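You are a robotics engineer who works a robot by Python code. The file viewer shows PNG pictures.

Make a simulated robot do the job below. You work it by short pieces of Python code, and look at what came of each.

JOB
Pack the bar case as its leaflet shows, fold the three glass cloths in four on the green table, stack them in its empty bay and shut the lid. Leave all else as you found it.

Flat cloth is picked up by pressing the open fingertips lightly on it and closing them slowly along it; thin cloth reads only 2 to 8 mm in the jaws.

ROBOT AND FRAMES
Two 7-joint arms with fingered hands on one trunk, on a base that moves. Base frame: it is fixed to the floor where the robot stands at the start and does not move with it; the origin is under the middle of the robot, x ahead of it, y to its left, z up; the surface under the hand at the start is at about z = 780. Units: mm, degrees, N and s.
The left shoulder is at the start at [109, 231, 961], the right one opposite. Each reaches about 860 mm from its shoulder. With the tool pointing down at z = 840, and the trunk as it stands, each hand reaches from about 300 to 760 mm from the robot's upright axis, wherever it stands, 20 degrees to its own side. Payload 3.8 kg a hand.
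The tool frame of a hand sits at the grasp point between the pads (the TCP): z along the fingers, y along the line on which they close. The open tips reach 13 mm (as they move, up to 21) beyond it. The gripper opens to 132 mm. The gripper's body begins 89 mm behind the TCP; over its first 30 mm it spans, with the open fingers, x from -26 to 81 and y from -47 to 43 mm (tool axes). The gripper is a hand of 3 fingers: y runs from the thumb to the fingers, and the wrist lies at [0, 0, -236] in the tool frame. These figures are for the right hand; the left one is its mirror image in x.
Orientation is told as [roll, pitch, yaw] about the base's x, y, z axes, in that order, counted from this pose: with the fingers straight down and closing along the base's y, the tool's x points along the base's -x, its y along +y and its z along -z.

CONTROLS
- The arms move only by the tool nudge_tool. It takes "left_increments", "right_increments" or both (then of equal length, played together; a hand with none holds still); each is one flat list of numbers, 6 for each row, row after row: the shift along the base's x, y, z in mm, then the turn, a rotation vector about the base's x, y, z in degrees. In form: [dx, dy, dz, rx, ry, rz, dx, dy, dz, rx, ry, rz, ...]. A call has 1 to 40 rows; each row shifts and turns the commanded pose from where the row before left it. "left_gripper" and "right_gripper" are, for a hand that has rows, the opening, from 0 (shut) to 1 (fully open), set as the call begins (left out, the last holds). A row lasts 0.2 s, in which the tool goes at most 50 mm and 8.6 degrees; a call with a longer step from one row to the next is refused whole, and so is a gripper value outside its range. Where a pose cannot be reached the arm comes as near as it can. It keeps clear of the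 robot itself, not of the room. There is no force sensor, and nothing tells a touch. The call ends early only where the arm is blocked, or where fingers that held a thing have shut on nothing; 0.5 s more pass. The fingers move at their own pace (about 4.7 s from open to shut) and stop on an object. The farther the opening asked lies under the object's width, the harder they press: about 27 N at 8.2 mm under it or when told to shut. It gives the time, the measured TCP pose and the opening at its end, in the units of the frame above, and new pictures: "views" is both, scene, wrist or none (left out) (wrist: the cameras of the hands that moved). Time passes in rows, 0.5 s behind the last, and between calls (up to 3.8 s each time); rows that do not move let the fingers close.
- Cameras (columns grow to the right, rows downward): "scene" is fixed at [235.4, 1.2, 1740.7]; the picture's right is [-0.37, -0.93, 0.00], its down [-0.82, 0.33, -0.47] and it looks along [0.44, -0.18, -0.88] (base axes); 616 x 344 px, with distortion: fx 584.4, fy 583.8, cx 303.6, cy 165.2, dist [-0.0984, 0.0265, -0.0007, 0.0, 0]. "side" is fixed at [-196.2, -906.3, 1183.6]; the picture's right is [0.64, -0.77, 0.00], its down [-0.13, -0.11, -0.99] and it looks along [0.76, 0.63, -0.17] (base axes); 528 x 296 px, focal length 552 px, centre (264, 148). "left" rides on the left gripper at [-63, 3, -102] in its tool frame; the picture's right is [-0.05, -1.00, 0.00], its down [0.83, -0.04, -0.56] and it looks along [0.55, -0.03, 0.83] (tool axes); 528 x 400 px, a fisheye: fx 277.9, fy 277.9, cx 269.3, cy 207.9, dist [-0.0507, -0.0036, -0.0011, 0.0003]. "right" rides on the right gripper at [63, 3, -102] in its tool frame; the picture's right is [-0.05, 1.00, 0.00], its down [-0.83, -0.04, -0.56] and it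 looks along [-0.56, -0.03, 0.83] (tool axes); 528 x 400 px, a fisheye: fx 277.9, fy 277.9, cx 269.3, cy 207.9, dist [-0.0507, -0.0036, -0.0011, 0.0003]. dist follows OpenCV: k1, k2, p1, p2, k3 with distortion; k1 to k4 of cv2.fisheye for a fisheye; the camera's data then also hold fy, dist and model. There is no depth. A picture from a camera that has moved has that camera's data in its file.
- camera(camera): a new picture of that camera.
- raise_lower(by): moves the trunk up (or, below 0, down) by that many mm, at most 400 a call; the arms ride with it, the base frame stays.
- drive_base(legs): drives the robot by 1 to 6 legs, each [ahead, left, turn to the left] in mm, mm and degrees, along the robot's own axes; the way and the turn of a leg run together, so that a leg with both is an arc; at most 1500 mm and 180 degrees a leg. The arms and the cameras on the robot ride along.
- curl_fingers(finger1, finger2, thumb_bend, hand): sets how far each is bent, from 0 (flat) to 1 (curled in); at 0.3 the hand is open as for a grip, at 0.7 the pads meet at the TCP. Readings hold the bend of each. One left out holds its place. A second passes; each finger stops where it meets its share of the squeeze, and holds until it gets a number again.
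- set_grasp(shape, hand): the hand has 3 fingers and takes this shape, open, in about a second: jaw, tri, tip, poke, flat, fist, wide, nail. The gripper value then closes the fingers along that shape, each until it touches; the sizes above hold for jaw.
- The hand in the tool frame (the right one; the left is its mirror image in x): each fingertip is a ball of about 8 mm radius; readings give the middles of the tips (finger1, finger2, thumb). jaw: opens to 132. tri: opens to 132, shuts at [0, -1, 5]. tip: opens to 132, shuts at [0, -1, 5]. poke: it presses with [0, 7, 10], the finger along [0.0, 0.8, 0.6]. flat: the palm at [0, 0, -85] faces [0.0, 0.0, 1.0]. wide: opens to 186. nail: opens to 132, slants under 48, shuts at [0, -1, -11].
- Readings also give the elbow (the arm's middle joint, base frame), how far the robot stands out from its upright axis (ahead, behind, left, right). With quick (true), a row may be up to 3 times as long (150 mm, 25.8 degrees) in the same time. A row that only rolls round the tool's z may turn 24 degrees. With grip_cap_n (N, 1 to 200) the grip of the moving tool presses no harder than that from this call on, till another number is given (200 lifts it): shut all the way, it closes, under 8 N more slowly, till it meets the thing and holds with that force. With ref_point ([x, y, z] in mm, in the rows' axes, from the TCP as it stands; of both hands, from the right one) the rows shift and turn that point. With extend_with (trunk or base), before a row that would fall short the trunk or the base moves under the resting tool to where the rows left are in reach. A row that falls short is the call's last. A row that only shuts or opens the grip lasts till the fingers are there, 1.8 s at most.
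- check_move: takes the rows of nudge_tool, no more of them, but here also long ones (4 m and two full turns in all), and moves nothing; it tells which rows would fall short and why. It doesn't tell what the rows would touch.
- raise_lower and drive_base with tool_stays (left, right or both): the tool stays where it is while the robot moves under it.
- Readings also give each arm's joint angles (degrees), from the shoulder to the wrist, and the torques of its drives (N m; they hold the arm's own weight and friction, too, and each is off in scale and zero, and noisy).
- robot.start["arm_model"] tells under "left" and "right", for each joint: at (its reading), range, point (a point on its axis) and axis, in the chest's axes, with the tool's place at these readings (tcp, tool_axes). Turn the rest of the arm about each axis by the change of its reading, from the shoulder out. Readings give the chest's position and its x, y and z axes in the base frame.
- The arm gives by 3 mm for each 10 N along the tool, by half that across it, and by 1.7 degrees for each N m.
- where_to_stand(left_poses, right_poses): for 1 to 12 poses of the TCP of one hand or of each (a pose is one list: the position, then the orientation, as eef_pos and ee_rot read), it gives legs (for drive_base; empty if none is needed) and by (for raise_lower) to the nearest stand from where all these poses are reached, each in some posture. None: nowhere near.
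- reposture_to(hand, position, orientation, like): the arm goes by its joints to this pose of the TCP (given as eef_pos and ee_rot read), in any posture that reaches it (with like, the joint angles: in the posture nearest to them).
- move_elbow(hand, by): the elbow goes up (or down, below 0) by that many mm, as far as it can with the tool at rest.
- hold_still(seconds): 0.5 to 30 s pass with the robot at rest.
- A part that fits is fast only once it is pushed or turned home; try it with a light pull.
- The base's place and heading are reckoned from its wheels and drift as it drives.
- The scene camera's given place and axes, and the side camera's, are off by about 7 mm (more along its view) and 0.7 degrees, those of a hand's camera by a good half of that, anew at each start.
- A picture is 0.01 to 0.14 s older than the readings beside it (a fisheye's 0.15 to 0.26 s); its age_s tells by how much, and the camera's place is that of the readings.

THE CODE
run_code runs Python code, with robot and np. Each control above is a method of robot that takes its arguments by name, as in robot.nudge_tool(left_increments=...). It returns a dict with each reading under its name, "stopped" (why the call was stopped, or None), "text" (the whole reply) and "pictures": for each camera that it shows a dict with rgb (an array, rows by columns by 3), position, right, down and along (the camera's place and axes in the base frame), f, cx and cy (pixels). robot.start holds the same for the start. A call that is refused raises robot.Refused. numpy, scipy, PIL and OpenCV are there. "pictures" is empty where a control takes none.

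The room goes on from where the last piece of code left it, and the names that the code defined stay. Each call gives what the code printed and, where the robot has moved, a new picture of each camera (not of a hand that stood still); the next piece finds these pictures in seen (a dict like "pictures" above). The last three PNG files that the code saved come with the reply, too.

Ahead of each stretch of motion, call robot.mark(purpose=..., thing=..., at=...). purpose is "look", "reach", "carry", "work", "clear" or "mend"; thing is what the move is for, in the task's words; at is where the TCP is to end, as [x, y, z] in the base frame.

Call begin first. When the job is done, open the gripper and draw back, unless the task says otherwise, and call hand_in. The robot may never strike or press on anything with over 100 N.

Request:
begin()

```text
The code runs in /workdir/runs/start0.
clock: 0.0
left_eef_pos: [572.9, 214.9, 1028.0]
left_ee_rot: [0.5, 0.0, -0.1]
left_grip_width: 132.0
left_shape: jaw
left_bend: [0.3, 0.3, 0.3]
left_fingertips: [[-10.8, 73.8, 4.7], [11.9, 73.3, 5.5], [0.5, -74.7, 3.9]]
left_joint angles: [163.9, 0.6, 100.4, 65.1, 67.4, 115.2, -126.3]
left_joint torques: [16.8, 3.5, -3.94, -1.49, -0.05, -0.08, -0.2]
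left_elbow: [342.9, 80.2, 1126.0]
right_eef_pos: [320.6, -184.7, 1109.7]
right_ee_rot: [-0.2, -0.4, -0.2]
right_grip_width: 132.0
right_shape: jaw
right_bend: [0.3, 0.3, 0.3]
right_fingertips: [[12.5, 74.9, 5.0], [-11.7, 74.2, 4.2], [0.6, -74.5, 4.1]]
right_joint angles: [25.6, 146.7, 62.9, 90.7, -29.3, 114.8, 150.4]
right_joint torques: [6.71, 4.27, 2.87, -5.7, 0.06, 0.04, 0.01]
right_elbow: [178.0, -402.0, 1197.1]
trunk travel left (down, up): [-239.0, 242.0]
robot x, y, heading: [3.4, -2.1, -0.0]
stands out: [660.0, 300.0, 310.0, 480.0]
chest position: [65.7, -0.0, 945.4]
chest axes: [[0.8099, 0.0, -0.5865], [0.0, 1.0, 0.0], [0.5865, 0.0, 0.8099]]
at 0 s; pictures: scene, right, left, side
```

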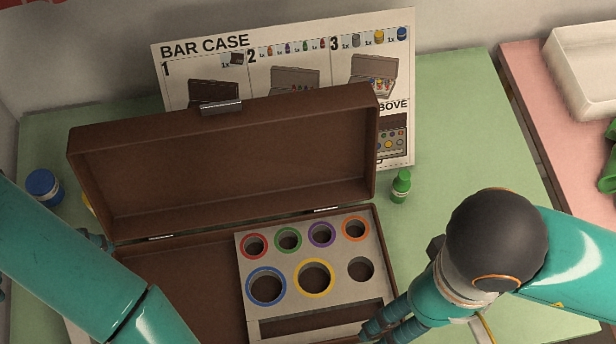

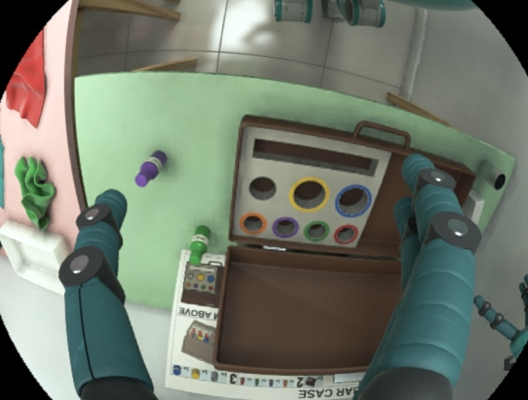

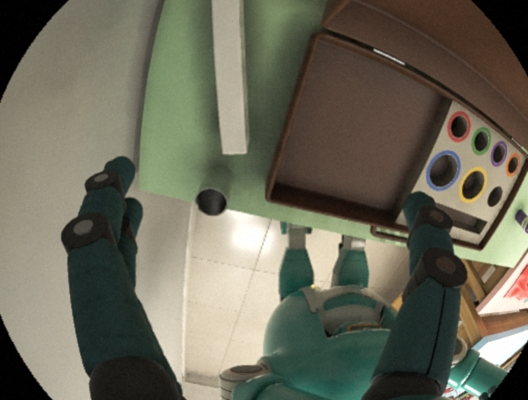

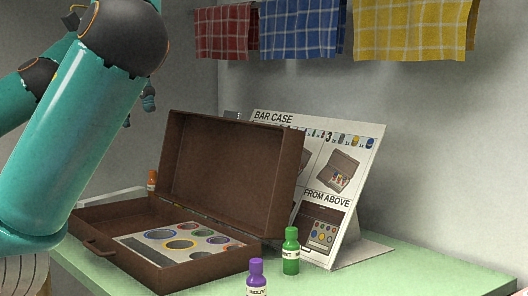

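```python
import numpy as np, cv2, os
from PIL import Image
print(os.getcwd())
print({k:(v if k not in('pictures',) else list(v.keys())) for k,v in robot.start.items() if k!='text'})
P=robot.start['pictures']
for k,v in P.items():
    print(k,{a:b for a,b in v.items() if a!='rgb'})
def up(img,name,s=3,box=None):
    a=np.asarray(img)
    if box: a=a[box[1]:box[3],box[0]:box[2]]
    a=cv2.resize(a,None,fx=s,fy=s,interpolation=cv2.INTER_CUBIC)
    Image.fromarray(a).save(name)
up(P['scene']['rgb'],'scene_up.png',3)
up(P['side']['rgb'],'side_up.png',3)
up(P['right']['rgb'],'right_up.png',3)
```

```text
/workdir/runs/start0
{'stopped': None, 'clock': 0.0, 'left_eef_pos': [572.9, 214.9, 1028.0], 'left_ee_rot': [0.5, 0.0, -0.1], 'left_grip_width': 132.0, 'left_shape': 'jaw', 'left_bend': [0.3, 0.3, 0.3], 'left_fingertips': [[-10.8, 73.8, 4.7], [11.9, 73.3, 5.5], [0.5, -74.7, 3.9]], 'left_joint angles': [163.9, 0.6, 100.4, 65.1, 67.4, 115.2, -126.3], 'left_joint torques': [16.8, 3.5, -3.94, -1.49, -0.05, -0.08, -0.2], 'left_elbow': [342.9, 80.2, 1126.0], 'right_eef_pos': [320.6, -184.7, 1109.7], 'right_ee_rot': [-0.2, -0.4, -0.2], 'right_grip_width': 132.0, 'right_shape': 'jaw', 'right_bend': [0.3, 0.3, 0.3], 'right_fingertips': [[12.5, 74.9, 5.0], [-11.7, 74.2, 4.2], [0.6, -74.5, 4.1]], 'right_joint angles': [25.6, 146.7, 62.9, 90.7, -29.3, 114.8, 150.4], 'right_joint torques': [6.71, 4.27, 2.87, -5.7, 0.06, 0.04, 0.01], 'right_elbow': [178.0, -402.0, 1197.1], 'trunk travel left (down, up)': [-239.0, 242.0], 'robot x, y, heading': [3.4, -2.1, -0.0], 'stands out': [660.0, 300.0, 310.0, 480.0], 'chest position': [65.7, -0.0, 945.4], 'chest axes': [[0.8099, 0.0, -0.5865], [0.0, 1.0, 0.0], [0.5865, 0.0, 0.8099]], 'pictures': ['scene', 'right', 'left', 'side'], 'arm_model': {'left':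 {'at': [163.93, 0.65, 100.45, 65.13, 67.45, 115.2, -126.25], 'range': [[-66.0, 170.0], [-23.0, 147.0], [-147.0, 147.0], [2.0, 144.0], [-164.0, 164.0], [-115.0, 115.0], [-172.0, 172.0]], 'point': [[20.0, 173.9, 0.0], [25.6, 231.1, 38.2], [51.3, 178.5, 115.2], [118.7, 80.4, 309.2], [155.0, 105.8, 398.5], [223.9, 212.9, 555.8], [256.1, 213.4, 511.2]], 'axis': [[0.0, -0.9553, -0.2955], [-0.9609, -0.0818, 0.2645], [-0.2654, 0.5442, -0.7958], [-0.9307, 0.071, 0.3589], [-0.3401, -0.5296, -0.7771], [-0.4815, 0.8079, -0.3398], [-0.5861, -0.0086, 0.8102]], 'slides': [False, False, False, False, False, False, False], 'tcp': [362.4, 215.0, 364.3], 'tool_axes': [[-0.8102, 0.0025, -0.5862], [-0.003, 1.0, 0.0084], [0.5861, 0.0086, -0.8102]]}, 'right': {'at': [25.64, 146.68, 62.95, 90.72, -29.34, 114.78, 150.4], 'range': [[-66.0, 170.0], [-23.0, 147.0], [-147.0, 147.0], [2.0, 144.0], [-164.0, 164.0], [-115.0, 115.0], [-172.0, 172.0]], 'point': [[20.0, -173.9, 0.0], [28.8, -242.3, 1.9], [2.2, -297.2, 77.0], [-56.6, -402.2, 270.2], [-53.6, -343.6, 350.7], [-30.1, -183.8, 472.7], [2.5, -184.0, 428.4]], 'axis': [[0.0, -0.9553, 0.2955], [-0.9016, -0.1279, -0.4133], [-0.2752, -0.5678, 0.7758], [-0.9548, 0.2559, -0.1513], [0.1161, 0.7894, 0.6028], [-0.6981, 0.4965, -0.5158], [0.5928, -0.0032, -0.8054]], 'slides': [False, False, False, False, False, False, False], 'tcp': [110.0, -184.6, 282.4], 'tool_axes': [[-0.8054, 0.0029, -0.5928], [0.0042, 1.0, -0.0008], [0.5928, -0.0032, -0.8054]]}}}
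scene {'position': array([2.3540e+02, 1.2000e+00, 1.7407e+03]), 'right': array([-0.3712, -0.9285,  0.    ]), 'down': array([-0.8173,  0.3268, -0.4746]), 'along': array([ 0.4406, -0.1762, -0.8802]), 'f': 584.4, 'cx': 303.6, 'cy': 165.2, 'fy': 583.8, 'dist': array([-0.0984,  0.0265, -0.0007,  0.    ,  0.    ]), 'model': 'radial', 'age_s': 0.072}
right {'position': array([ 256.7, -180.7, 1212.1]), 'right': array([ 0.0551,  0.9985, -0.0042]), 'down': array([ 0.8267, -0.0433,  0.561 ]), 'along': array([ 0.56  , -0.0344, -0.8278]), 'f': 277.9, 'cx': 269.3, 'cy': 207.9, 'fy': 277.9, 'dist': array([-0.0507, -0.0036, -0.0011,  0.0003]), 'model': 'fisheye', 'age_s': 0.182}
left {'position': array([ 635.9,  218.2, 1130.1]), 'right': array([ 0.0492, -0.9988, -0.0073]), 'down': array([-0.83  , -0.045 ,  0.5561]), 'along': array([-0.5557, -0.0213, -0.8311]), 'f': 277.9, 'cx': 269.3, 'cy': 207.9, 'fy': 277.9, 'dist': array([-0.0507, -0.0036, -0.0011,  0.0003]), 'model': 'fisheye', 'age_s': 0.179}
side {'position': array([-196.2, -906.3, 1183.6]), 'right': array([ 0.6387, -0.7695,  0.    ]), 'down': array([-0.1324, -0.1099, -0.9851]), 'along': array([ 0.758 ,  0.6292, -0.1721]), 'f': 552.3, 'cx': 264.0, 'cy': 148.0, 'age_s': 0.055}
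at 0 s; pictures: scene_up.png, side_up.png, right_up.png
```

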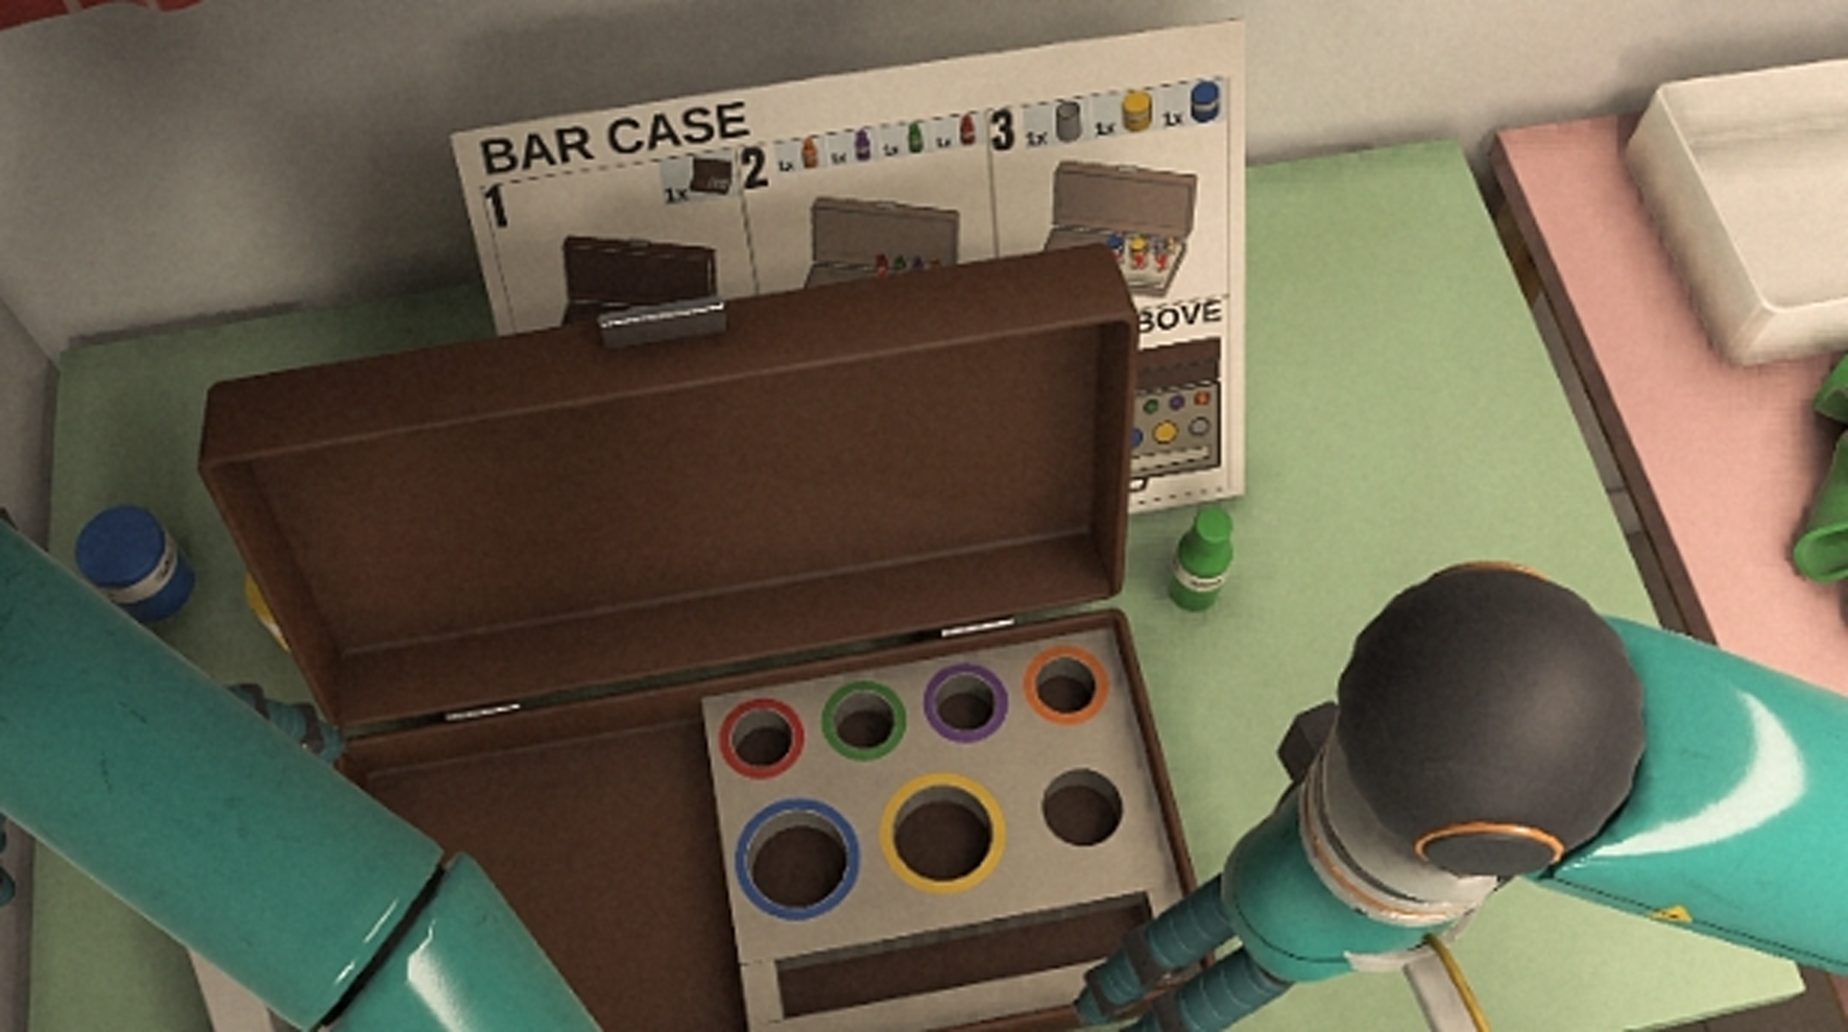

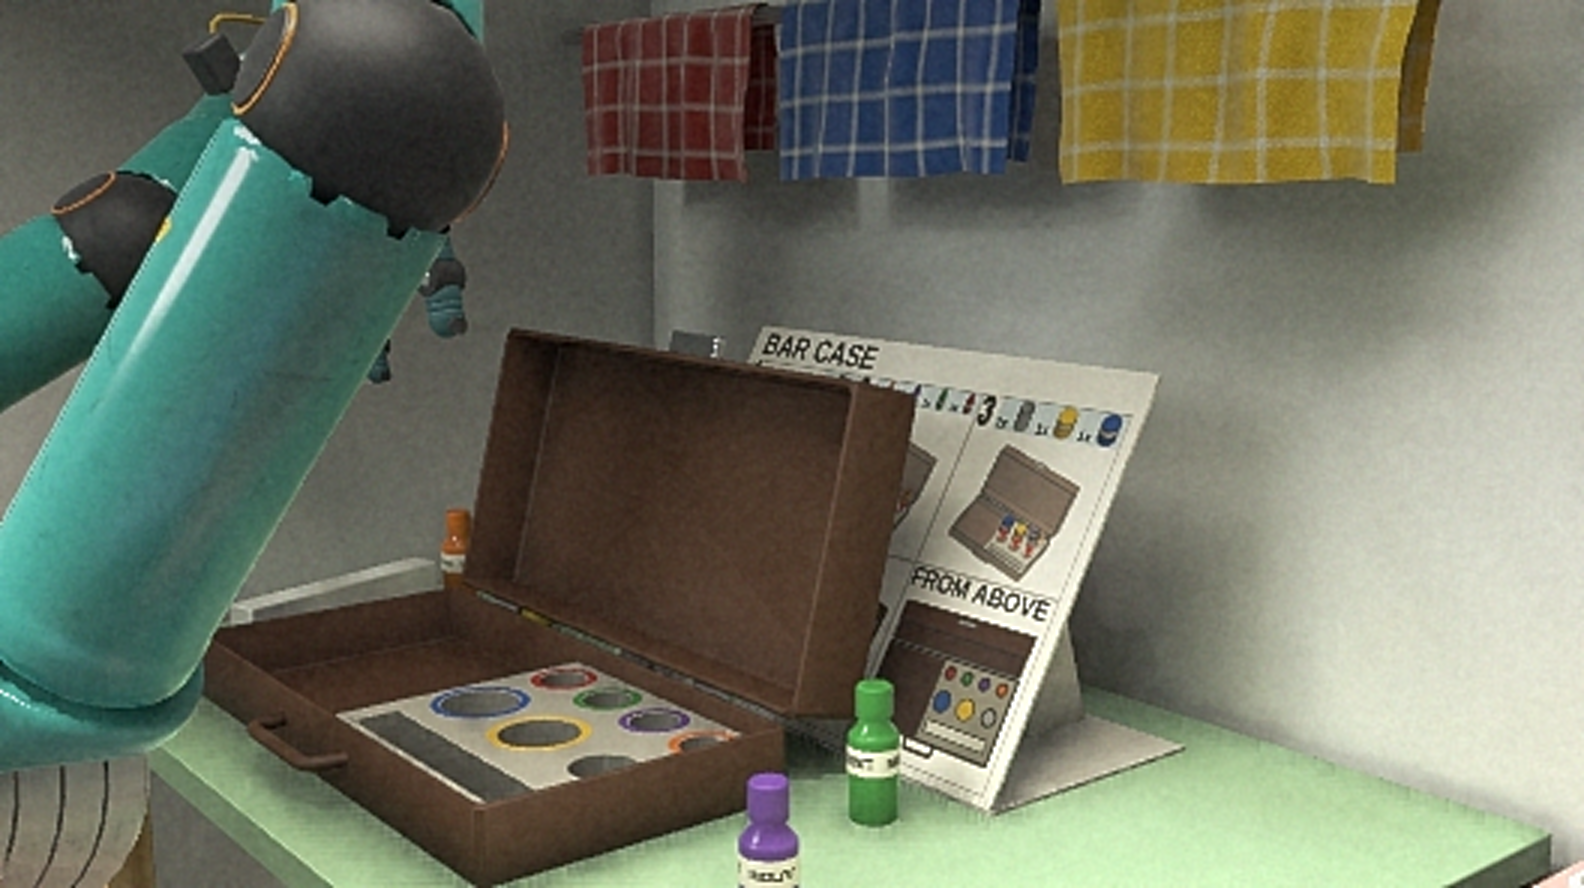

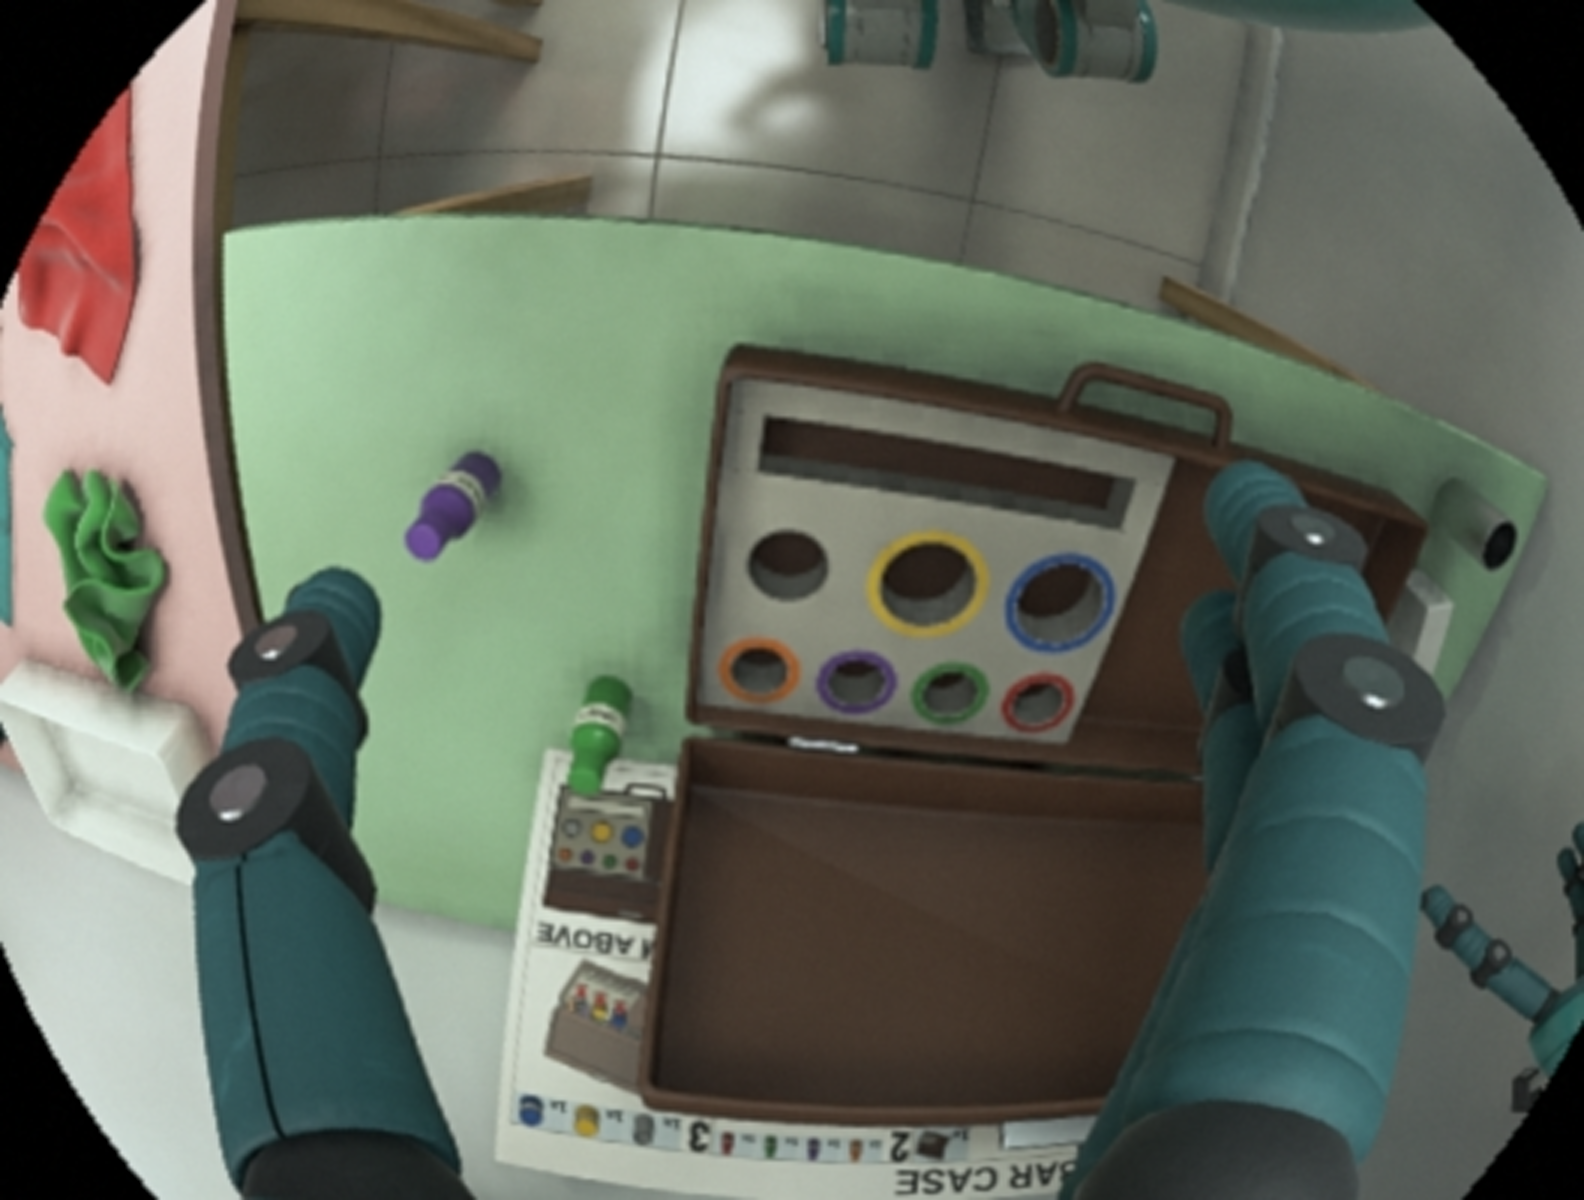

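```python
up(P['left']['rgb'],'left_up.png',3)
up(P['scene']['rgb'],'leaf1.png',6,(145,0,425,175))
up(P['side']['rgb'],'leaf2.png',7,(230,95,410,285))
```

```text
at 0 s; pictures: left_up.png, leaf1.png, leaf2.png
```

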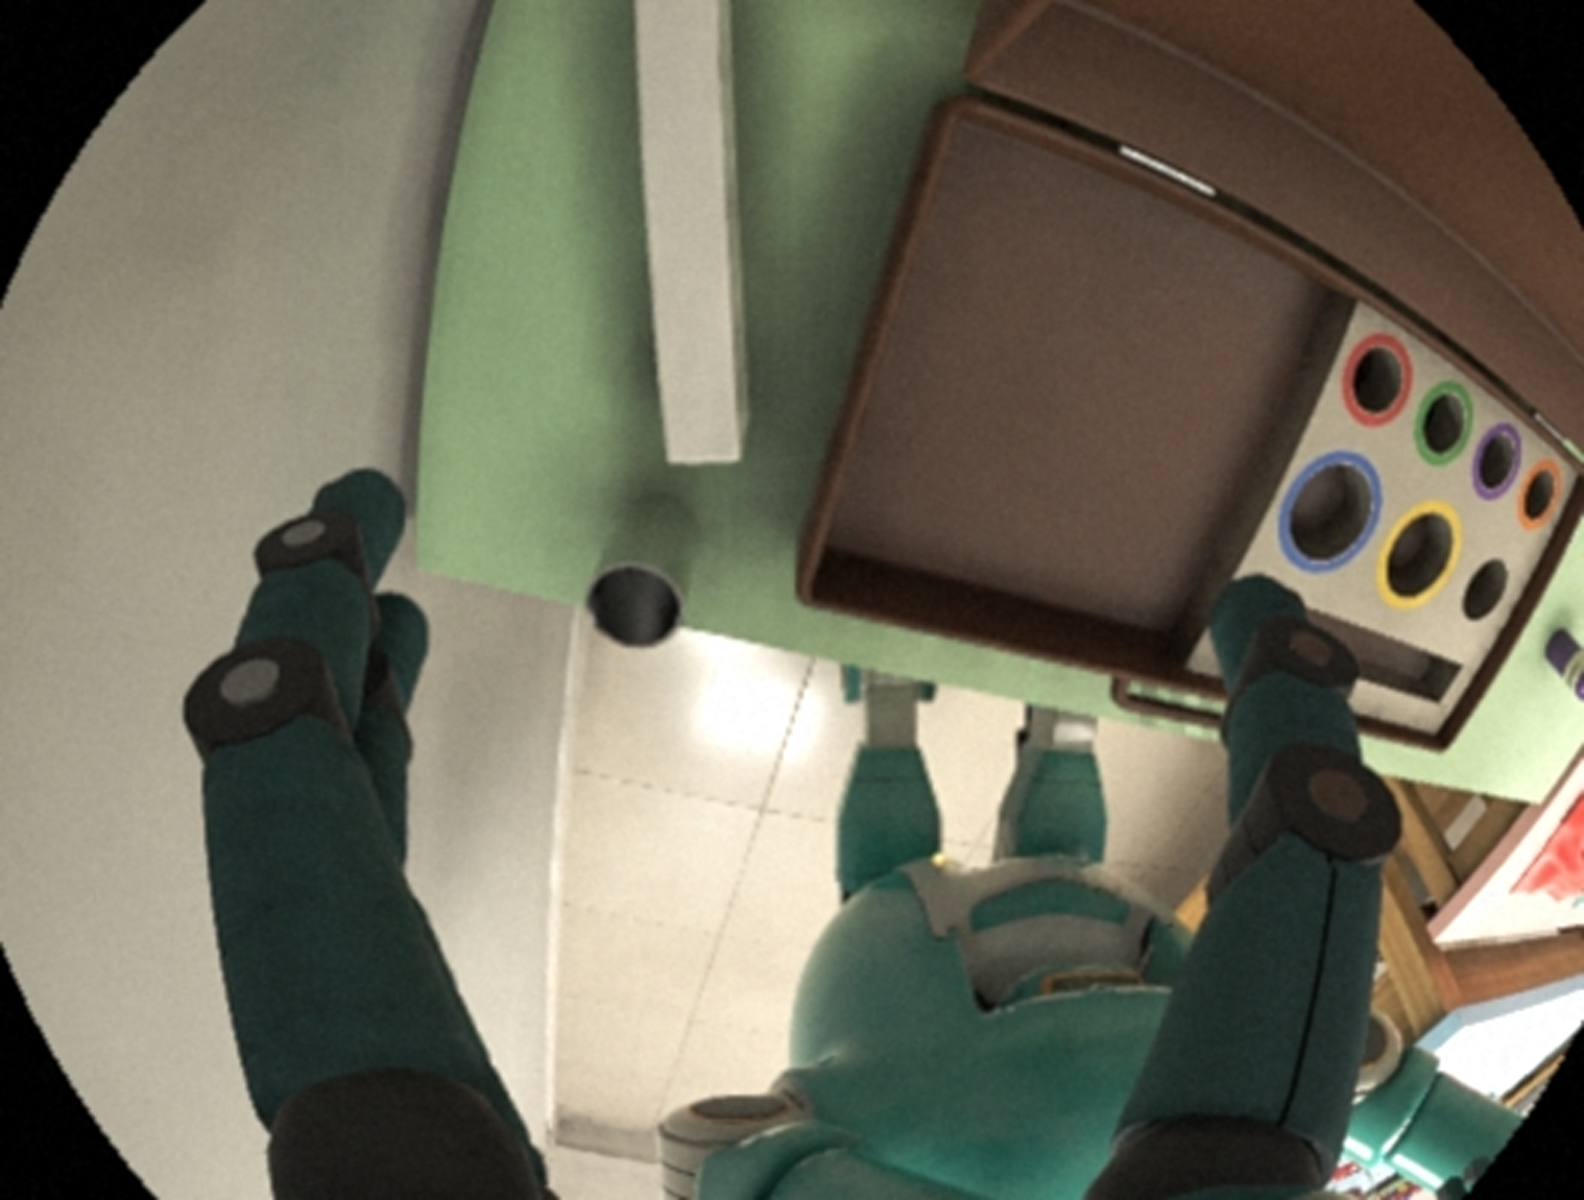

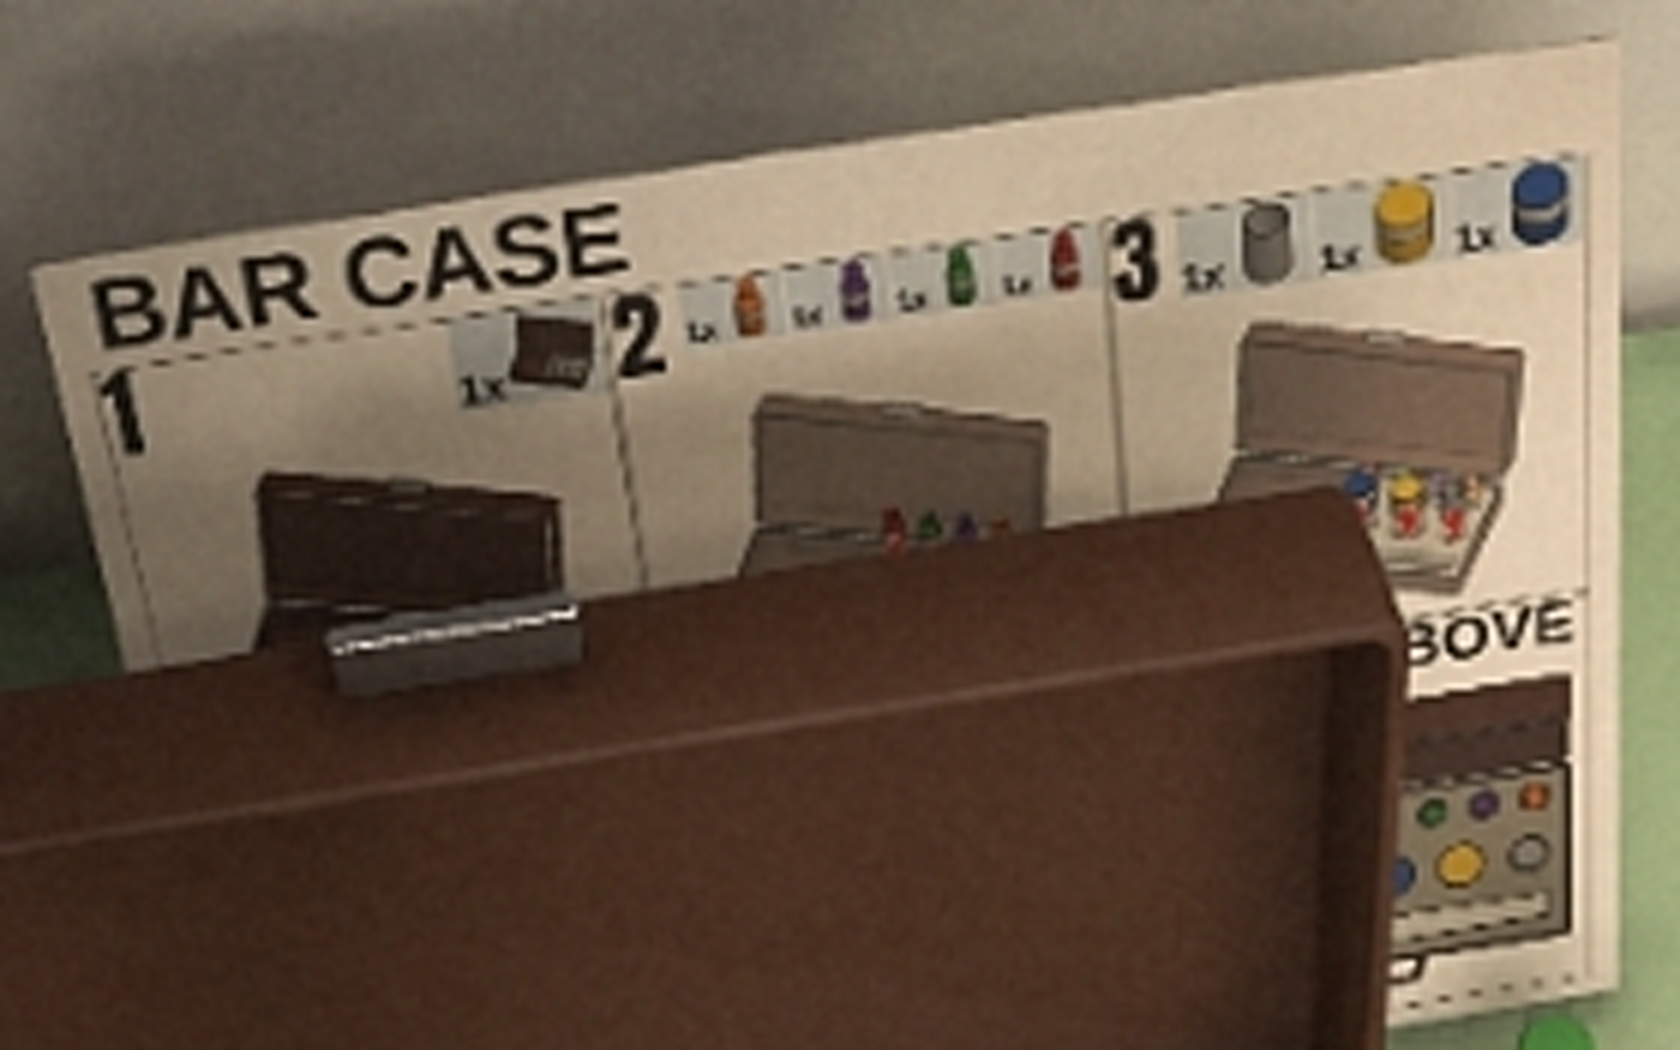

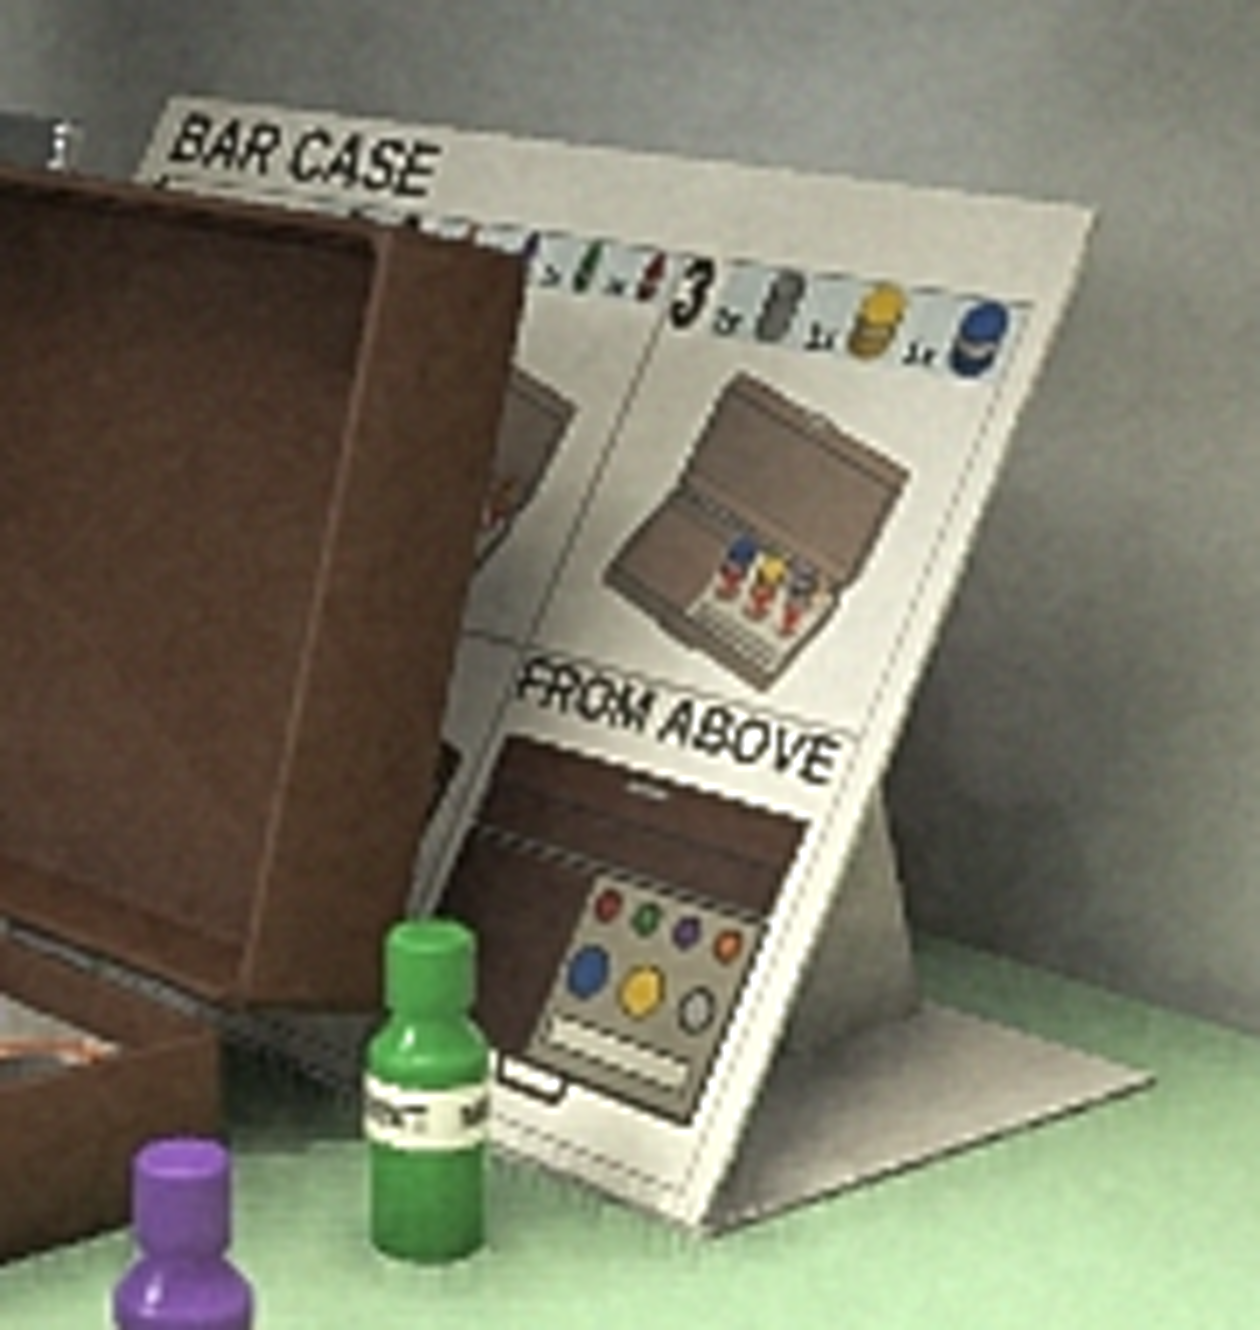

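```python
from scipy.spatial.transform import Rotation as Rot
from scipy.optimize import least_squares
np.set_printoptions(precision=1,suppress=True,linewidth=150)
def Kof(c): return np.array([[c['f'],0,c['cx']],[0,c.get('fy',c['f']),c['cy']],[0,0,1.]])
def Rof(c):
    R=np.array([c['right'],c['down'],c['along']],float).T
    U,S,Vt=np.linalg.svd(R); return U@Vt
def ray(c,u,v):
    p=np.array([[[u,v]]],float); m=c.get('model')
    if m=='fisheye':
        x=(u-c['cx'])/c['f']; y=(v-c['cy'])/c['fy']; td=np.hypot(x,y); k=c['dist']; t=td
        for _ in range(20):
            f=t*(1+k[0]*t**2+k[1]*t**4+k[2]*t**6+k[3]*t**8)-td
            t-=f/(1+3*k[0]*t**2+5*k[1]*t**4+7*k[2]*t**6+9*k[3]*t**8)
        d=np.array([x/td*np.sin(t),y/td*np.sin(t),np.cos(t)]) if td>1e-9 else np.array([0,0,1.])
    elif m=='radial':
        q=cv2.undistortPoints(p,Kof(c),np.array(c['dist']))[0,0]; d=np.array([q[0],q[1],1.])
    else: d=np.array([(u-c['cx'])/c['f'],(v-c['cy'])/c['f'],1.])
    d=Rof(c)@d; return d/np.linalg.norm(d)
def proj(c,X):
    X=np.atleast_2d(np.array(X,float)); q=(X-np.array(c['position']))@Rof(c); m=c.get('model')
    if m=='fisheye':
        r=np.hypot(q[:,0],q[:,1]); t=np.arctan2(r,q[:,2]); k=c['dist']
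        td=t*(1+k[0]*t**2+k[1]*t**4+k[2]*t**6+k[3]*t**8); s=td/np.maximum(r,1e-9)
        o=np.c_[c['cx']+c['f']*s*q[:,0],c['cy']+c['fy']*s*q[:,1]]
    else:
        x=q[:,0]/q[:,2]; y=q[:,1]/q[:,2]
        if m=='radial':
            k=c['dist']; r2=x*x+y*y; g=1+k[0]*r2+k[1]*r2*r2+k[4]*r2**3
            x,y=x*g+2*k[2]*x*y+k[3]*(r2+2*x*x), y*g+k[2]*(r2+2*y*y)+2*k[3]*x*y
        o=np.c_[c['cx']+c['f']*x,c['cy']+c.get('fy',c['f'])*y]
    return o if len(o)>1 else o[0]
def onz(c,u,v,z):
    d=ray(c,u,v); p=np.array(c['position']); return p+d*(z-p[2])/d[2]
def tri(*obs):
    A=np.zeros((3,3)); b=np.zeros(3); L=[]
    for c,u,v in obs:
        d=ray(c,u,v); p=np.array(c['position']); M=np.eye(3)-np.outer(d,d); A+=M; b+=M@p; L.append((M,p))
    X=np.linalg.solve(A,b); return X,[round(float(np.linalg.norm(M@(X-p))),1) for M,p in L]
def u3(x,y,s=3,box=(0,0)): return ((x+0.5)/s-0.5+box[0],(y+0.5)/s-0.5+box[1])
S,SD,R0,L0=P['scene'],P['side'],P['right'],P['left']
print('holes')
H={'red':((762,738),(563,678),(1037,701),(1377,380)),
'green':((864,721),(607,698),(950,692),(1444,423)),
'purple':((965,703),(655,719),(856,682),(1497,461)),
'orange':((1066,685),None,(759,670),(1539,494)),
'blue':((797,859),(481,702),(1060,602),(1330,511)),
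'yellow':((942,833),(538,734),(928,584),(1420,554)),
'jig':((1082,807),None,(788,565),(1485,589))}
for k,o in H.items():
    print(k,tri(*[(c,*u3(*p)) for c,p in zip((S,SD,R0,L0),o) if p]))
print('green top',tri((S,*u3(1213,522)),(SD,*u3(874,684)),(R0,*u3(585,778))))
print('purple top',tri((SD,*u3(768,778)),(R0,*u3(424,541))))
print('table corners')
for n,c,p in [('back left',S,(62,348)),('back right',S,(1460,140)),('front right',S,(1803,990)),('front right',R0,(224,233)),('front left',R0,(1547,480)),('front left',L0,(418,568)),('back right',SD,(1550,835))]:
    print(n,onz(c,*u3(*p),780))
print(tri((S,*u3(1803,990)),(R0,*u3(224,233))),tri((R0,*u3(1547,480)),(L0,*u3(418,568))),tri((S,*u3(1460,140)),(SD,*u3(1550,835))))
print('jigger top',tri((R0,*u3(1498,545)),(L0,*u3(635,605))))
print('blue tin top', onz(S,*u3(122,547),840))
print('lid corners',tri((S,*u3(200,465)),(SD,*u3(512,330))),tri((S,*u3(1137,315)),(SD,*u3(858,381)),(R0,*u3(642,1105))))
print('lid back corner',tri((S,*u3(1108,245)),(SD,*u3(915,393))))
print('case corners BR',tri((S,*u3(1125,612)),(SD,*u3(785,727)),(R0,*u3(688,722))),'FR',tri((SD,*u3(480,810)),(R0,*u3(722,365)),(L0,*u3(1445,750))),'FL',tri((R0,*u3(1427,525)),(L0,*u3(797,600))),'BL',tri((S,*u3(335,748)),(L0,*u3(945,97))))
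print('leaflet top',tri((S,*u3(452,133)),(SD,*u3(764,326))),tri((S,*u3(1243,18)),(SD,*u3(1160,374))),'bottom right',tri((S,*u3(1244,495)),(SD,*u3(990,811)),(R0,*u3(545,750))))
```

```text
holes
red (array([582.4, -50.6, 816.4]), [4.3, 5.1, 9.0, 6.3])
green (array([ 570.8, -107.3,  816.6]), [4.3, 4.8, 9.0, 6.5])
purple (array([ 559.2, -164.2,  817. ]), [4.8, 4.2, 9.3, 7.4])
orange (array([ 548.1, -221.4,  818.3]), [4.4, 8.2, 9.4])
blue (array([510.9, -44.4, 815. ]), [3.5, 4.0, 7.9, 6.2])
yellow (array([ 494.4, -122.8,  815.2]), [4.4, 5.2, 8.6, 6.3])
jig (array([ 479.4, -199.8,  817.2]), [4.0, 7.5, 8.9])
green top (array([ 589. , -326.7,  869. ]), [5.2, 7.2, 7.2])
purple top (array([ 421.1, -382.1,  871.7]), [4.9, 4.9])
table corners
back left [1031.9  294.6  780. ]
back right [ 839.  -659.2  780. ]
front right [ 242.4 -535.3  780. ]
front right [ 237.5 -544.2  780. ]
front left [438.3 409.4 780. ]
front left [426.7 418.  780. ]
back right [ 821.5 -654.8  780. ]
(array([ 240.6, -515.7,  814.5]), [1.6, 1.6]) (array([434.8, 409.6, 785.7]), [5.4, 5.4]) (array([ 835.7, -654.8,  778.6]), [5.0, 5.0])
jigger top (array([459.1, 278.2, 851.1]), [4.5, 4.5])
blue tin top [826.8 263.2 840. ]
lid corners (array([ 724. ,  163.5, 1039.4]), [1.3, 1.3]) (array([ 631.8, -276.7, 1051.1]), [4.1, 8.6, 10.8])
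lid back corner (array([ 684.1, -282.4, 1031.9]), [2.7, 2.7])
case corners BR (array([ 574.2, -267.5,  832.4]), [2.3, 7.0, 7.3]) FR (array([ 359.1, -224.2,  829.1]), [1.9, 7.6, 5.9]) FL (array([454.1, 212.5, 833. ]), [5.4, 5.4]) BL (array([657.8, 174.2, 838.2]), [1.6, 1.6])
leaflet top (array([ 866.7,    4.4, 1043.2]), [3.2, 3.2]) (array([ 784.6, -407. , 1045.5]), [3.5, 3.5]) bottom right (array([ 633.5, -384. ,  789.9]), [4.4, 8.5, 9.7])
at 0 s; pictures: none, as the robot has not moved
```

```python
AM=robot.start['arm_model']
R_DOWN=np.array([[-1,0,0],[0,1,0],[0,0,-1.]]).T
def rpy2R(r): return Rot.from_euler('xyz',r,degrees=True).as_matrix()@R_DOWN
def R2rpy(R): return Rot.from_matrix(R@R_DOWN.T).as_euler('xyz',degrees=True)
def fk(hand,q,chest):
    m=AM[hand]; cp,cR=chest
    R=np.eye(3); t=np.zeros(3); pts=[]; axs=[]
    for i in range(7):
        p=np.array(m['point'][i]); a=np.array(m['axis'][i]); a=a/np.linalg.norm(a)
        pts.append(cp+cR@(R@p+t)); axs.append(cR@R@a)
        Ri=Rot.from_rotvec(a*np.radians(q[i]-m['at'][i])).as_matrix()
        t=R@(p-Ri@p)+t; R=R@Ri
    return cp+cR@(R@np.array(m['tcp'])+t), cR@R@np.array(m['tool_axes']).T, np.array(pts), np.array(axs)
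def chest_of(r): return np.array(r['chest position']),np.array(r['chest axes']).T
st=robot.start
for h in('left','right'):
    p,R,pts,ax=fk(h,st[h+'_joint angles'],chest_of(st)); print(h,p,R2rpy(R)); print(pts)
    print('zero pose'); p,R,pts,ax=fk(h,[0]*7,(np.zeros(3),np.eye(3))); print(p,R.round(2)); print(np.c_[pts,ax*100])
TH=np.radians(-11.5); U=np.array([np.cos(TH),np.sin(TH),0]); V=np.array([-np.sin(TH),np.cos(TH),0]); Z=np.array([0,0,1.])
def T(p): p=np.array(p,float); return np.array([p@U,p@V,p[2]])
def B(u,v=None,z=None):
    if v is None: u,v,z=u
    return u*U+v*V+z*Z
def onu(c,x,y,u):
    d=ray(c,x,y); p=np.array(c['position']); return p+d*(u-p@U)/(d@U)
print('orange',T(onz(SD,*u3(458,511),870)),onz(SD,*u3(458,511),870))
for u in (840,870,900):
    print(u,[T(onu(SD,*u3(*p),u)) for p in [(588,177),(745,181),(780,178),(1005,172),(1062,183),(1395,183),(584,25),(752,5)]])
    print('   scene',[T(onu(S,*u3(*p),u)) for p in [(0,30),(290,0)]])
up(P['side']['rgb'],'cl.png',5,(170,0,500,90))
print(robot.camera(camera='scene')['text'][:300])
```

```text
left [ 572.8  214.9 1027.9] [ 0.6  0.1 -0.2]
[[  81.9  173.9  933.7]
 [ 108.8  231.1  961.3]
 [ 174.8  178.4 1008.5]
 [ 343.2   80.2 1126. ]
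 [ 425.   105.4 1177.1]
 [ 573.1  212.3 1264.2]
 [ 573.   212.9 1209.2]]
zero pose
[  20.1  242.9 -856.3] [[ 0.  1. -0.]
 [ 1.  0. -0.]
 [-0. -0. -1.]]
[[  20.   173.9    0.     0.   -95.5  -29.6]
 [  20.   242.9    0.   100.     0.    -0. ]
 [  20.   242.9  -96.7    0.     0.   100. ]
 [  49.6  243.  -322.4    0.  -100.     0. ]
 [  20.   242.9 -417.6   -0.     0.   100. ]
 [  20.   243.  -620.    -0.  -100.     0. ]
 [  20.   242.9 -675.     0.     0.   100. ]]
right [ 320.5 -184.7 1109.4] [-0.2 -0.3 -0.2]
[[  81.9 -173.9  933.7]
 [  90.1 -242.3  930.1]
 [ 112.7 -297.2 1006.5]
 [ 178.5 -402.1 1197.4]
 [ 228.3 -343.5 1260.8]
 [ 319.1 -183.8 1345.7]
 [ 319.4 -184.  1290.7]]
zero pose
[  19.9 -242.9 -856.3] [[-0.  1. -0.]
 [ 1.  0.  0.]
 [ 0. -0. -1.]]
[[  20.  -173.9    0.     0.   -95.5   29.6]
 [  20.  -242.9   -0.  -100.    -0.     0. ]
 [  20.  -242.9  -96.8   -0.    -0.  -100. ]
 [  49.5 -243.  -322.5    0.  -100.    -0. ]
 [  20.  -242.9 -417.6   -0.     0.  -100. ]
 [  19.9 -242.9 -620.     0.  -100.    -0. ]
 [  19.9 -242.9 -675.    -0.     0.  -100. ]]
orange [664.4 392.1 870. ] [729.2 251.8 870. ]
840 [array([ 840. ,  444. , 1163.4]), array([ 840. ,  196. , 1162.6]), array([ 840. ,  148.7, 1165.5]), array([ 840. , -104.9, 1172.3]), array([ 840. , -158.2, 1165.3]), array([ 840. , -406.4, 1168.5]), array([ 840. ,  445.4, 1304.6]), array([ 840. ,  185.4, 1305.2])]
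   scene [array([ 840. ,  352.9, 1170.2]), array([ 840. ,  224. , 1161.4])]
870 [array([ 870. ,  492.3, 1162.7]), array([ 870. ,  235.6, 1161.8]), array([ 870. ,  186.6, 1164.9]), array([ 870. ,  -75.9, 1171.9]), array([ 870. , -131.1, 1164.7]), array([ 870. , -388. , 1167.9]), array([ 870. ,  493.8, 1308.8]), array([ 870. ,  224.6, 1309.5])]
   scene [array([ 870. ,  367.9, 1142.1]), array([ 870. ,  232.7, 1132.9])]
900 [array([ 900. ,  540.6, 1162. ]), array([ 900. ,  275.2, 1161.1]), array([ 900. ,  224.5, 1164.3]), array([ 900. ,  -47. , 1171.5]), array([ 900. , -104. , 1164.1]), array([ 900. , -369.7, 1167.4]), array([ 900. ,  542.1, 1313.1]), array([ 900. ,  263.8, 1313.8])]
   scene [array([ 900. ,  382.9, 1114. ]), array([ 900. ,  241.3, 1104.4])]
taken
at 0 s; pictures: cl.png
```

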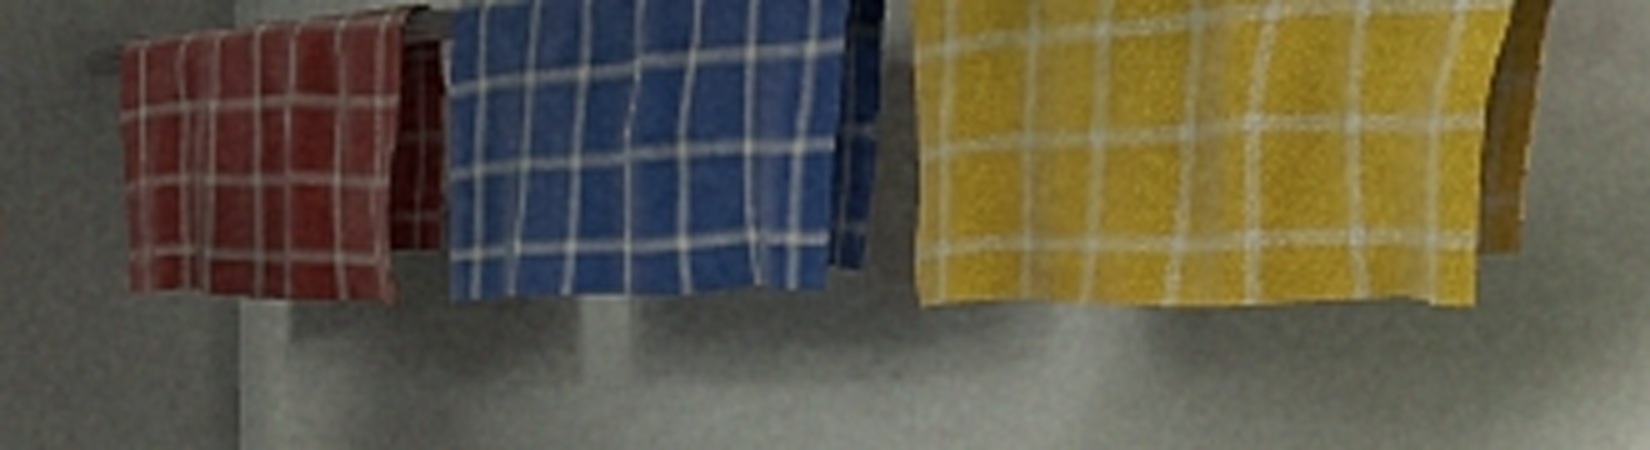

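```python
for n,c,p in [('belly',L0,(1040,858)),('belly l',L0,(800,1000)),('knee l',L0,(890,750)),('foot l',L0,(890,680)),('foot r',L0,(1060,712)),('torso',R0,(1270,30)),('footR',R0,(880,66)),('footL',R0,(1100,80))]:
    print(n,[onz(c,*u3(*p),z) for z in (900,780,700,400,30)])
print('pink edge',[T(onz(R0,*u3(*p),780)) for p in [(215,20),(195,250),(215,560)]],[T(onz(S,*u3(*p),780)) for p in [(1497,132),(1715,640)]])
print(tri((S,*u3(1497,132)),(SD,*u3(1584,862))))
print('left wall foot',[T(onz(L0,*u3(*p),0)) for p in [(580,650),(555,1100)]],[T(onz(R0,*u3(*p),0)) for p in [(1200,260),(1240,40)]])
print('table legs',[T(onz(R0,*u3(*p),0)) for p in [(590,185),(540,50),(1165,290)]])
def Rt(yaw=0,tilt=0,tdir=0):
    # yaw about z in table frame; tilt: fingers lean towards table direction tdir (0=+u, 90=+v)
    a=TH+np.radians(tdir); ax=np.array([np.sin(a),-np.cos(a),0])
    return Rot.from_rotvec(ax*np.radians(tilt)).as_matrix()@Rot.from_euler('z',TH+np.radians(yaw)).as_matrix()@R_DOWN
def pose(p,R): return list(map(float,p))+list(map(float,R2rpy(R)))
r=robot.where_to_stand(left_poses=[pose([827,263,830],Rt()),pose([729,252,860],Rt()),pose([459,278,840],Rt()),pose([548,-221,860],Rt()),pose([548,-221,920],Rt())],right_poses=[pose([421,-382,860],Rt()),pose([589,-327,860],Rt())])
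print(r['text'])
```

```text
belly [array([364.1, 104.6, 900. ]), array([222.4,  45.4, 780. ]), array([127.9,   5.9, 700. ]), array([-226.4, -142.1,  400. ]), array([-663.3, -324.7,   30. ])]
belly l [array([239.7, 205.1, 900. ]), array([ 33.2, 198.3, 780. ]), array([-104.6,  193.8,  700. ]), array([-621.1,  176.8,  400. ]), array([-1258.1,   155.8,    30. ])]
knee l [array([427.4, 179.2, 900. ]), array([318.6, 158.9, 780. ]), array([246.1, 145.4, 700. ]), array([-25.7,  94.6, 400. ]), array([-361. ,   31.9,   30. ])]
foot l [array([460.4, 182.9, 900. ]), array([368.8, 164.5, 780. ]), array([307.8, 152.2, 700. ]), array([ 79. , 106.1, 400. ]), array([-203.3,   49.4,   30. ])]
foot r [array([448.1, 117.1, 900. ]), array([350.1,  64.4, 780. ]), array([284.8,  29.3, 700. ]), array([  40. , -102.5,  400. ]), array([-262., -265.,   30.])]
torso [array([191.,   6., 900.]), array([165.8,  77.8, 780. ]), array([149. , 125.7, 700. ]), array([ 85.8, 305.1, 400. ]), array([  8. , 526.5,  30. ])]
footR [array([ 228.8, -155.1,  900. ]), array([ 218.1, -145.2,  780. ]), array([ 210.9, -138.7,  700. ]), array([ 184.1, -114. ,  400. ]), array([151.1, -83.6,  30. ])]
footL [array([229.3, -72.2, 900. ]), array([218.8, -30.4, 780. ]), array([211.8,  -2.6, 700. ]), array([185.5, 101.7, 400. ]), array([153. , 230.4,  30. ])]
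pink edge [array([ 187.7, -511. ,  780. ]), array([ 349.9, -514.2,  780. ]), array([ 585.4, -533. ,  780. ])] [array([ 956.2, -507.8,  780. ]), array([ 554.9, -507.5,  780. ])]
(array([ 830.1, -680.4,  774.3]), [10.9, 10.9])
left wall foot [array([-305.1,  529.8,    0. ]), array([-2415.1,   542.8,     0. ])] [array([334.9, 489.3,   0. ]), array([-61.9, 482.2,   0. ])]
table legs [array([ 389. , -435.6,    0. ]), array([ 172.6, -537.8,    0. ]), array([401.2, 442. ,   0. ])]
legs: [[150.0, -75.0, 0.0], [0.0, 0.0, -30.0]]
by: 0.0
at 0 s; pictures: scene, side
```

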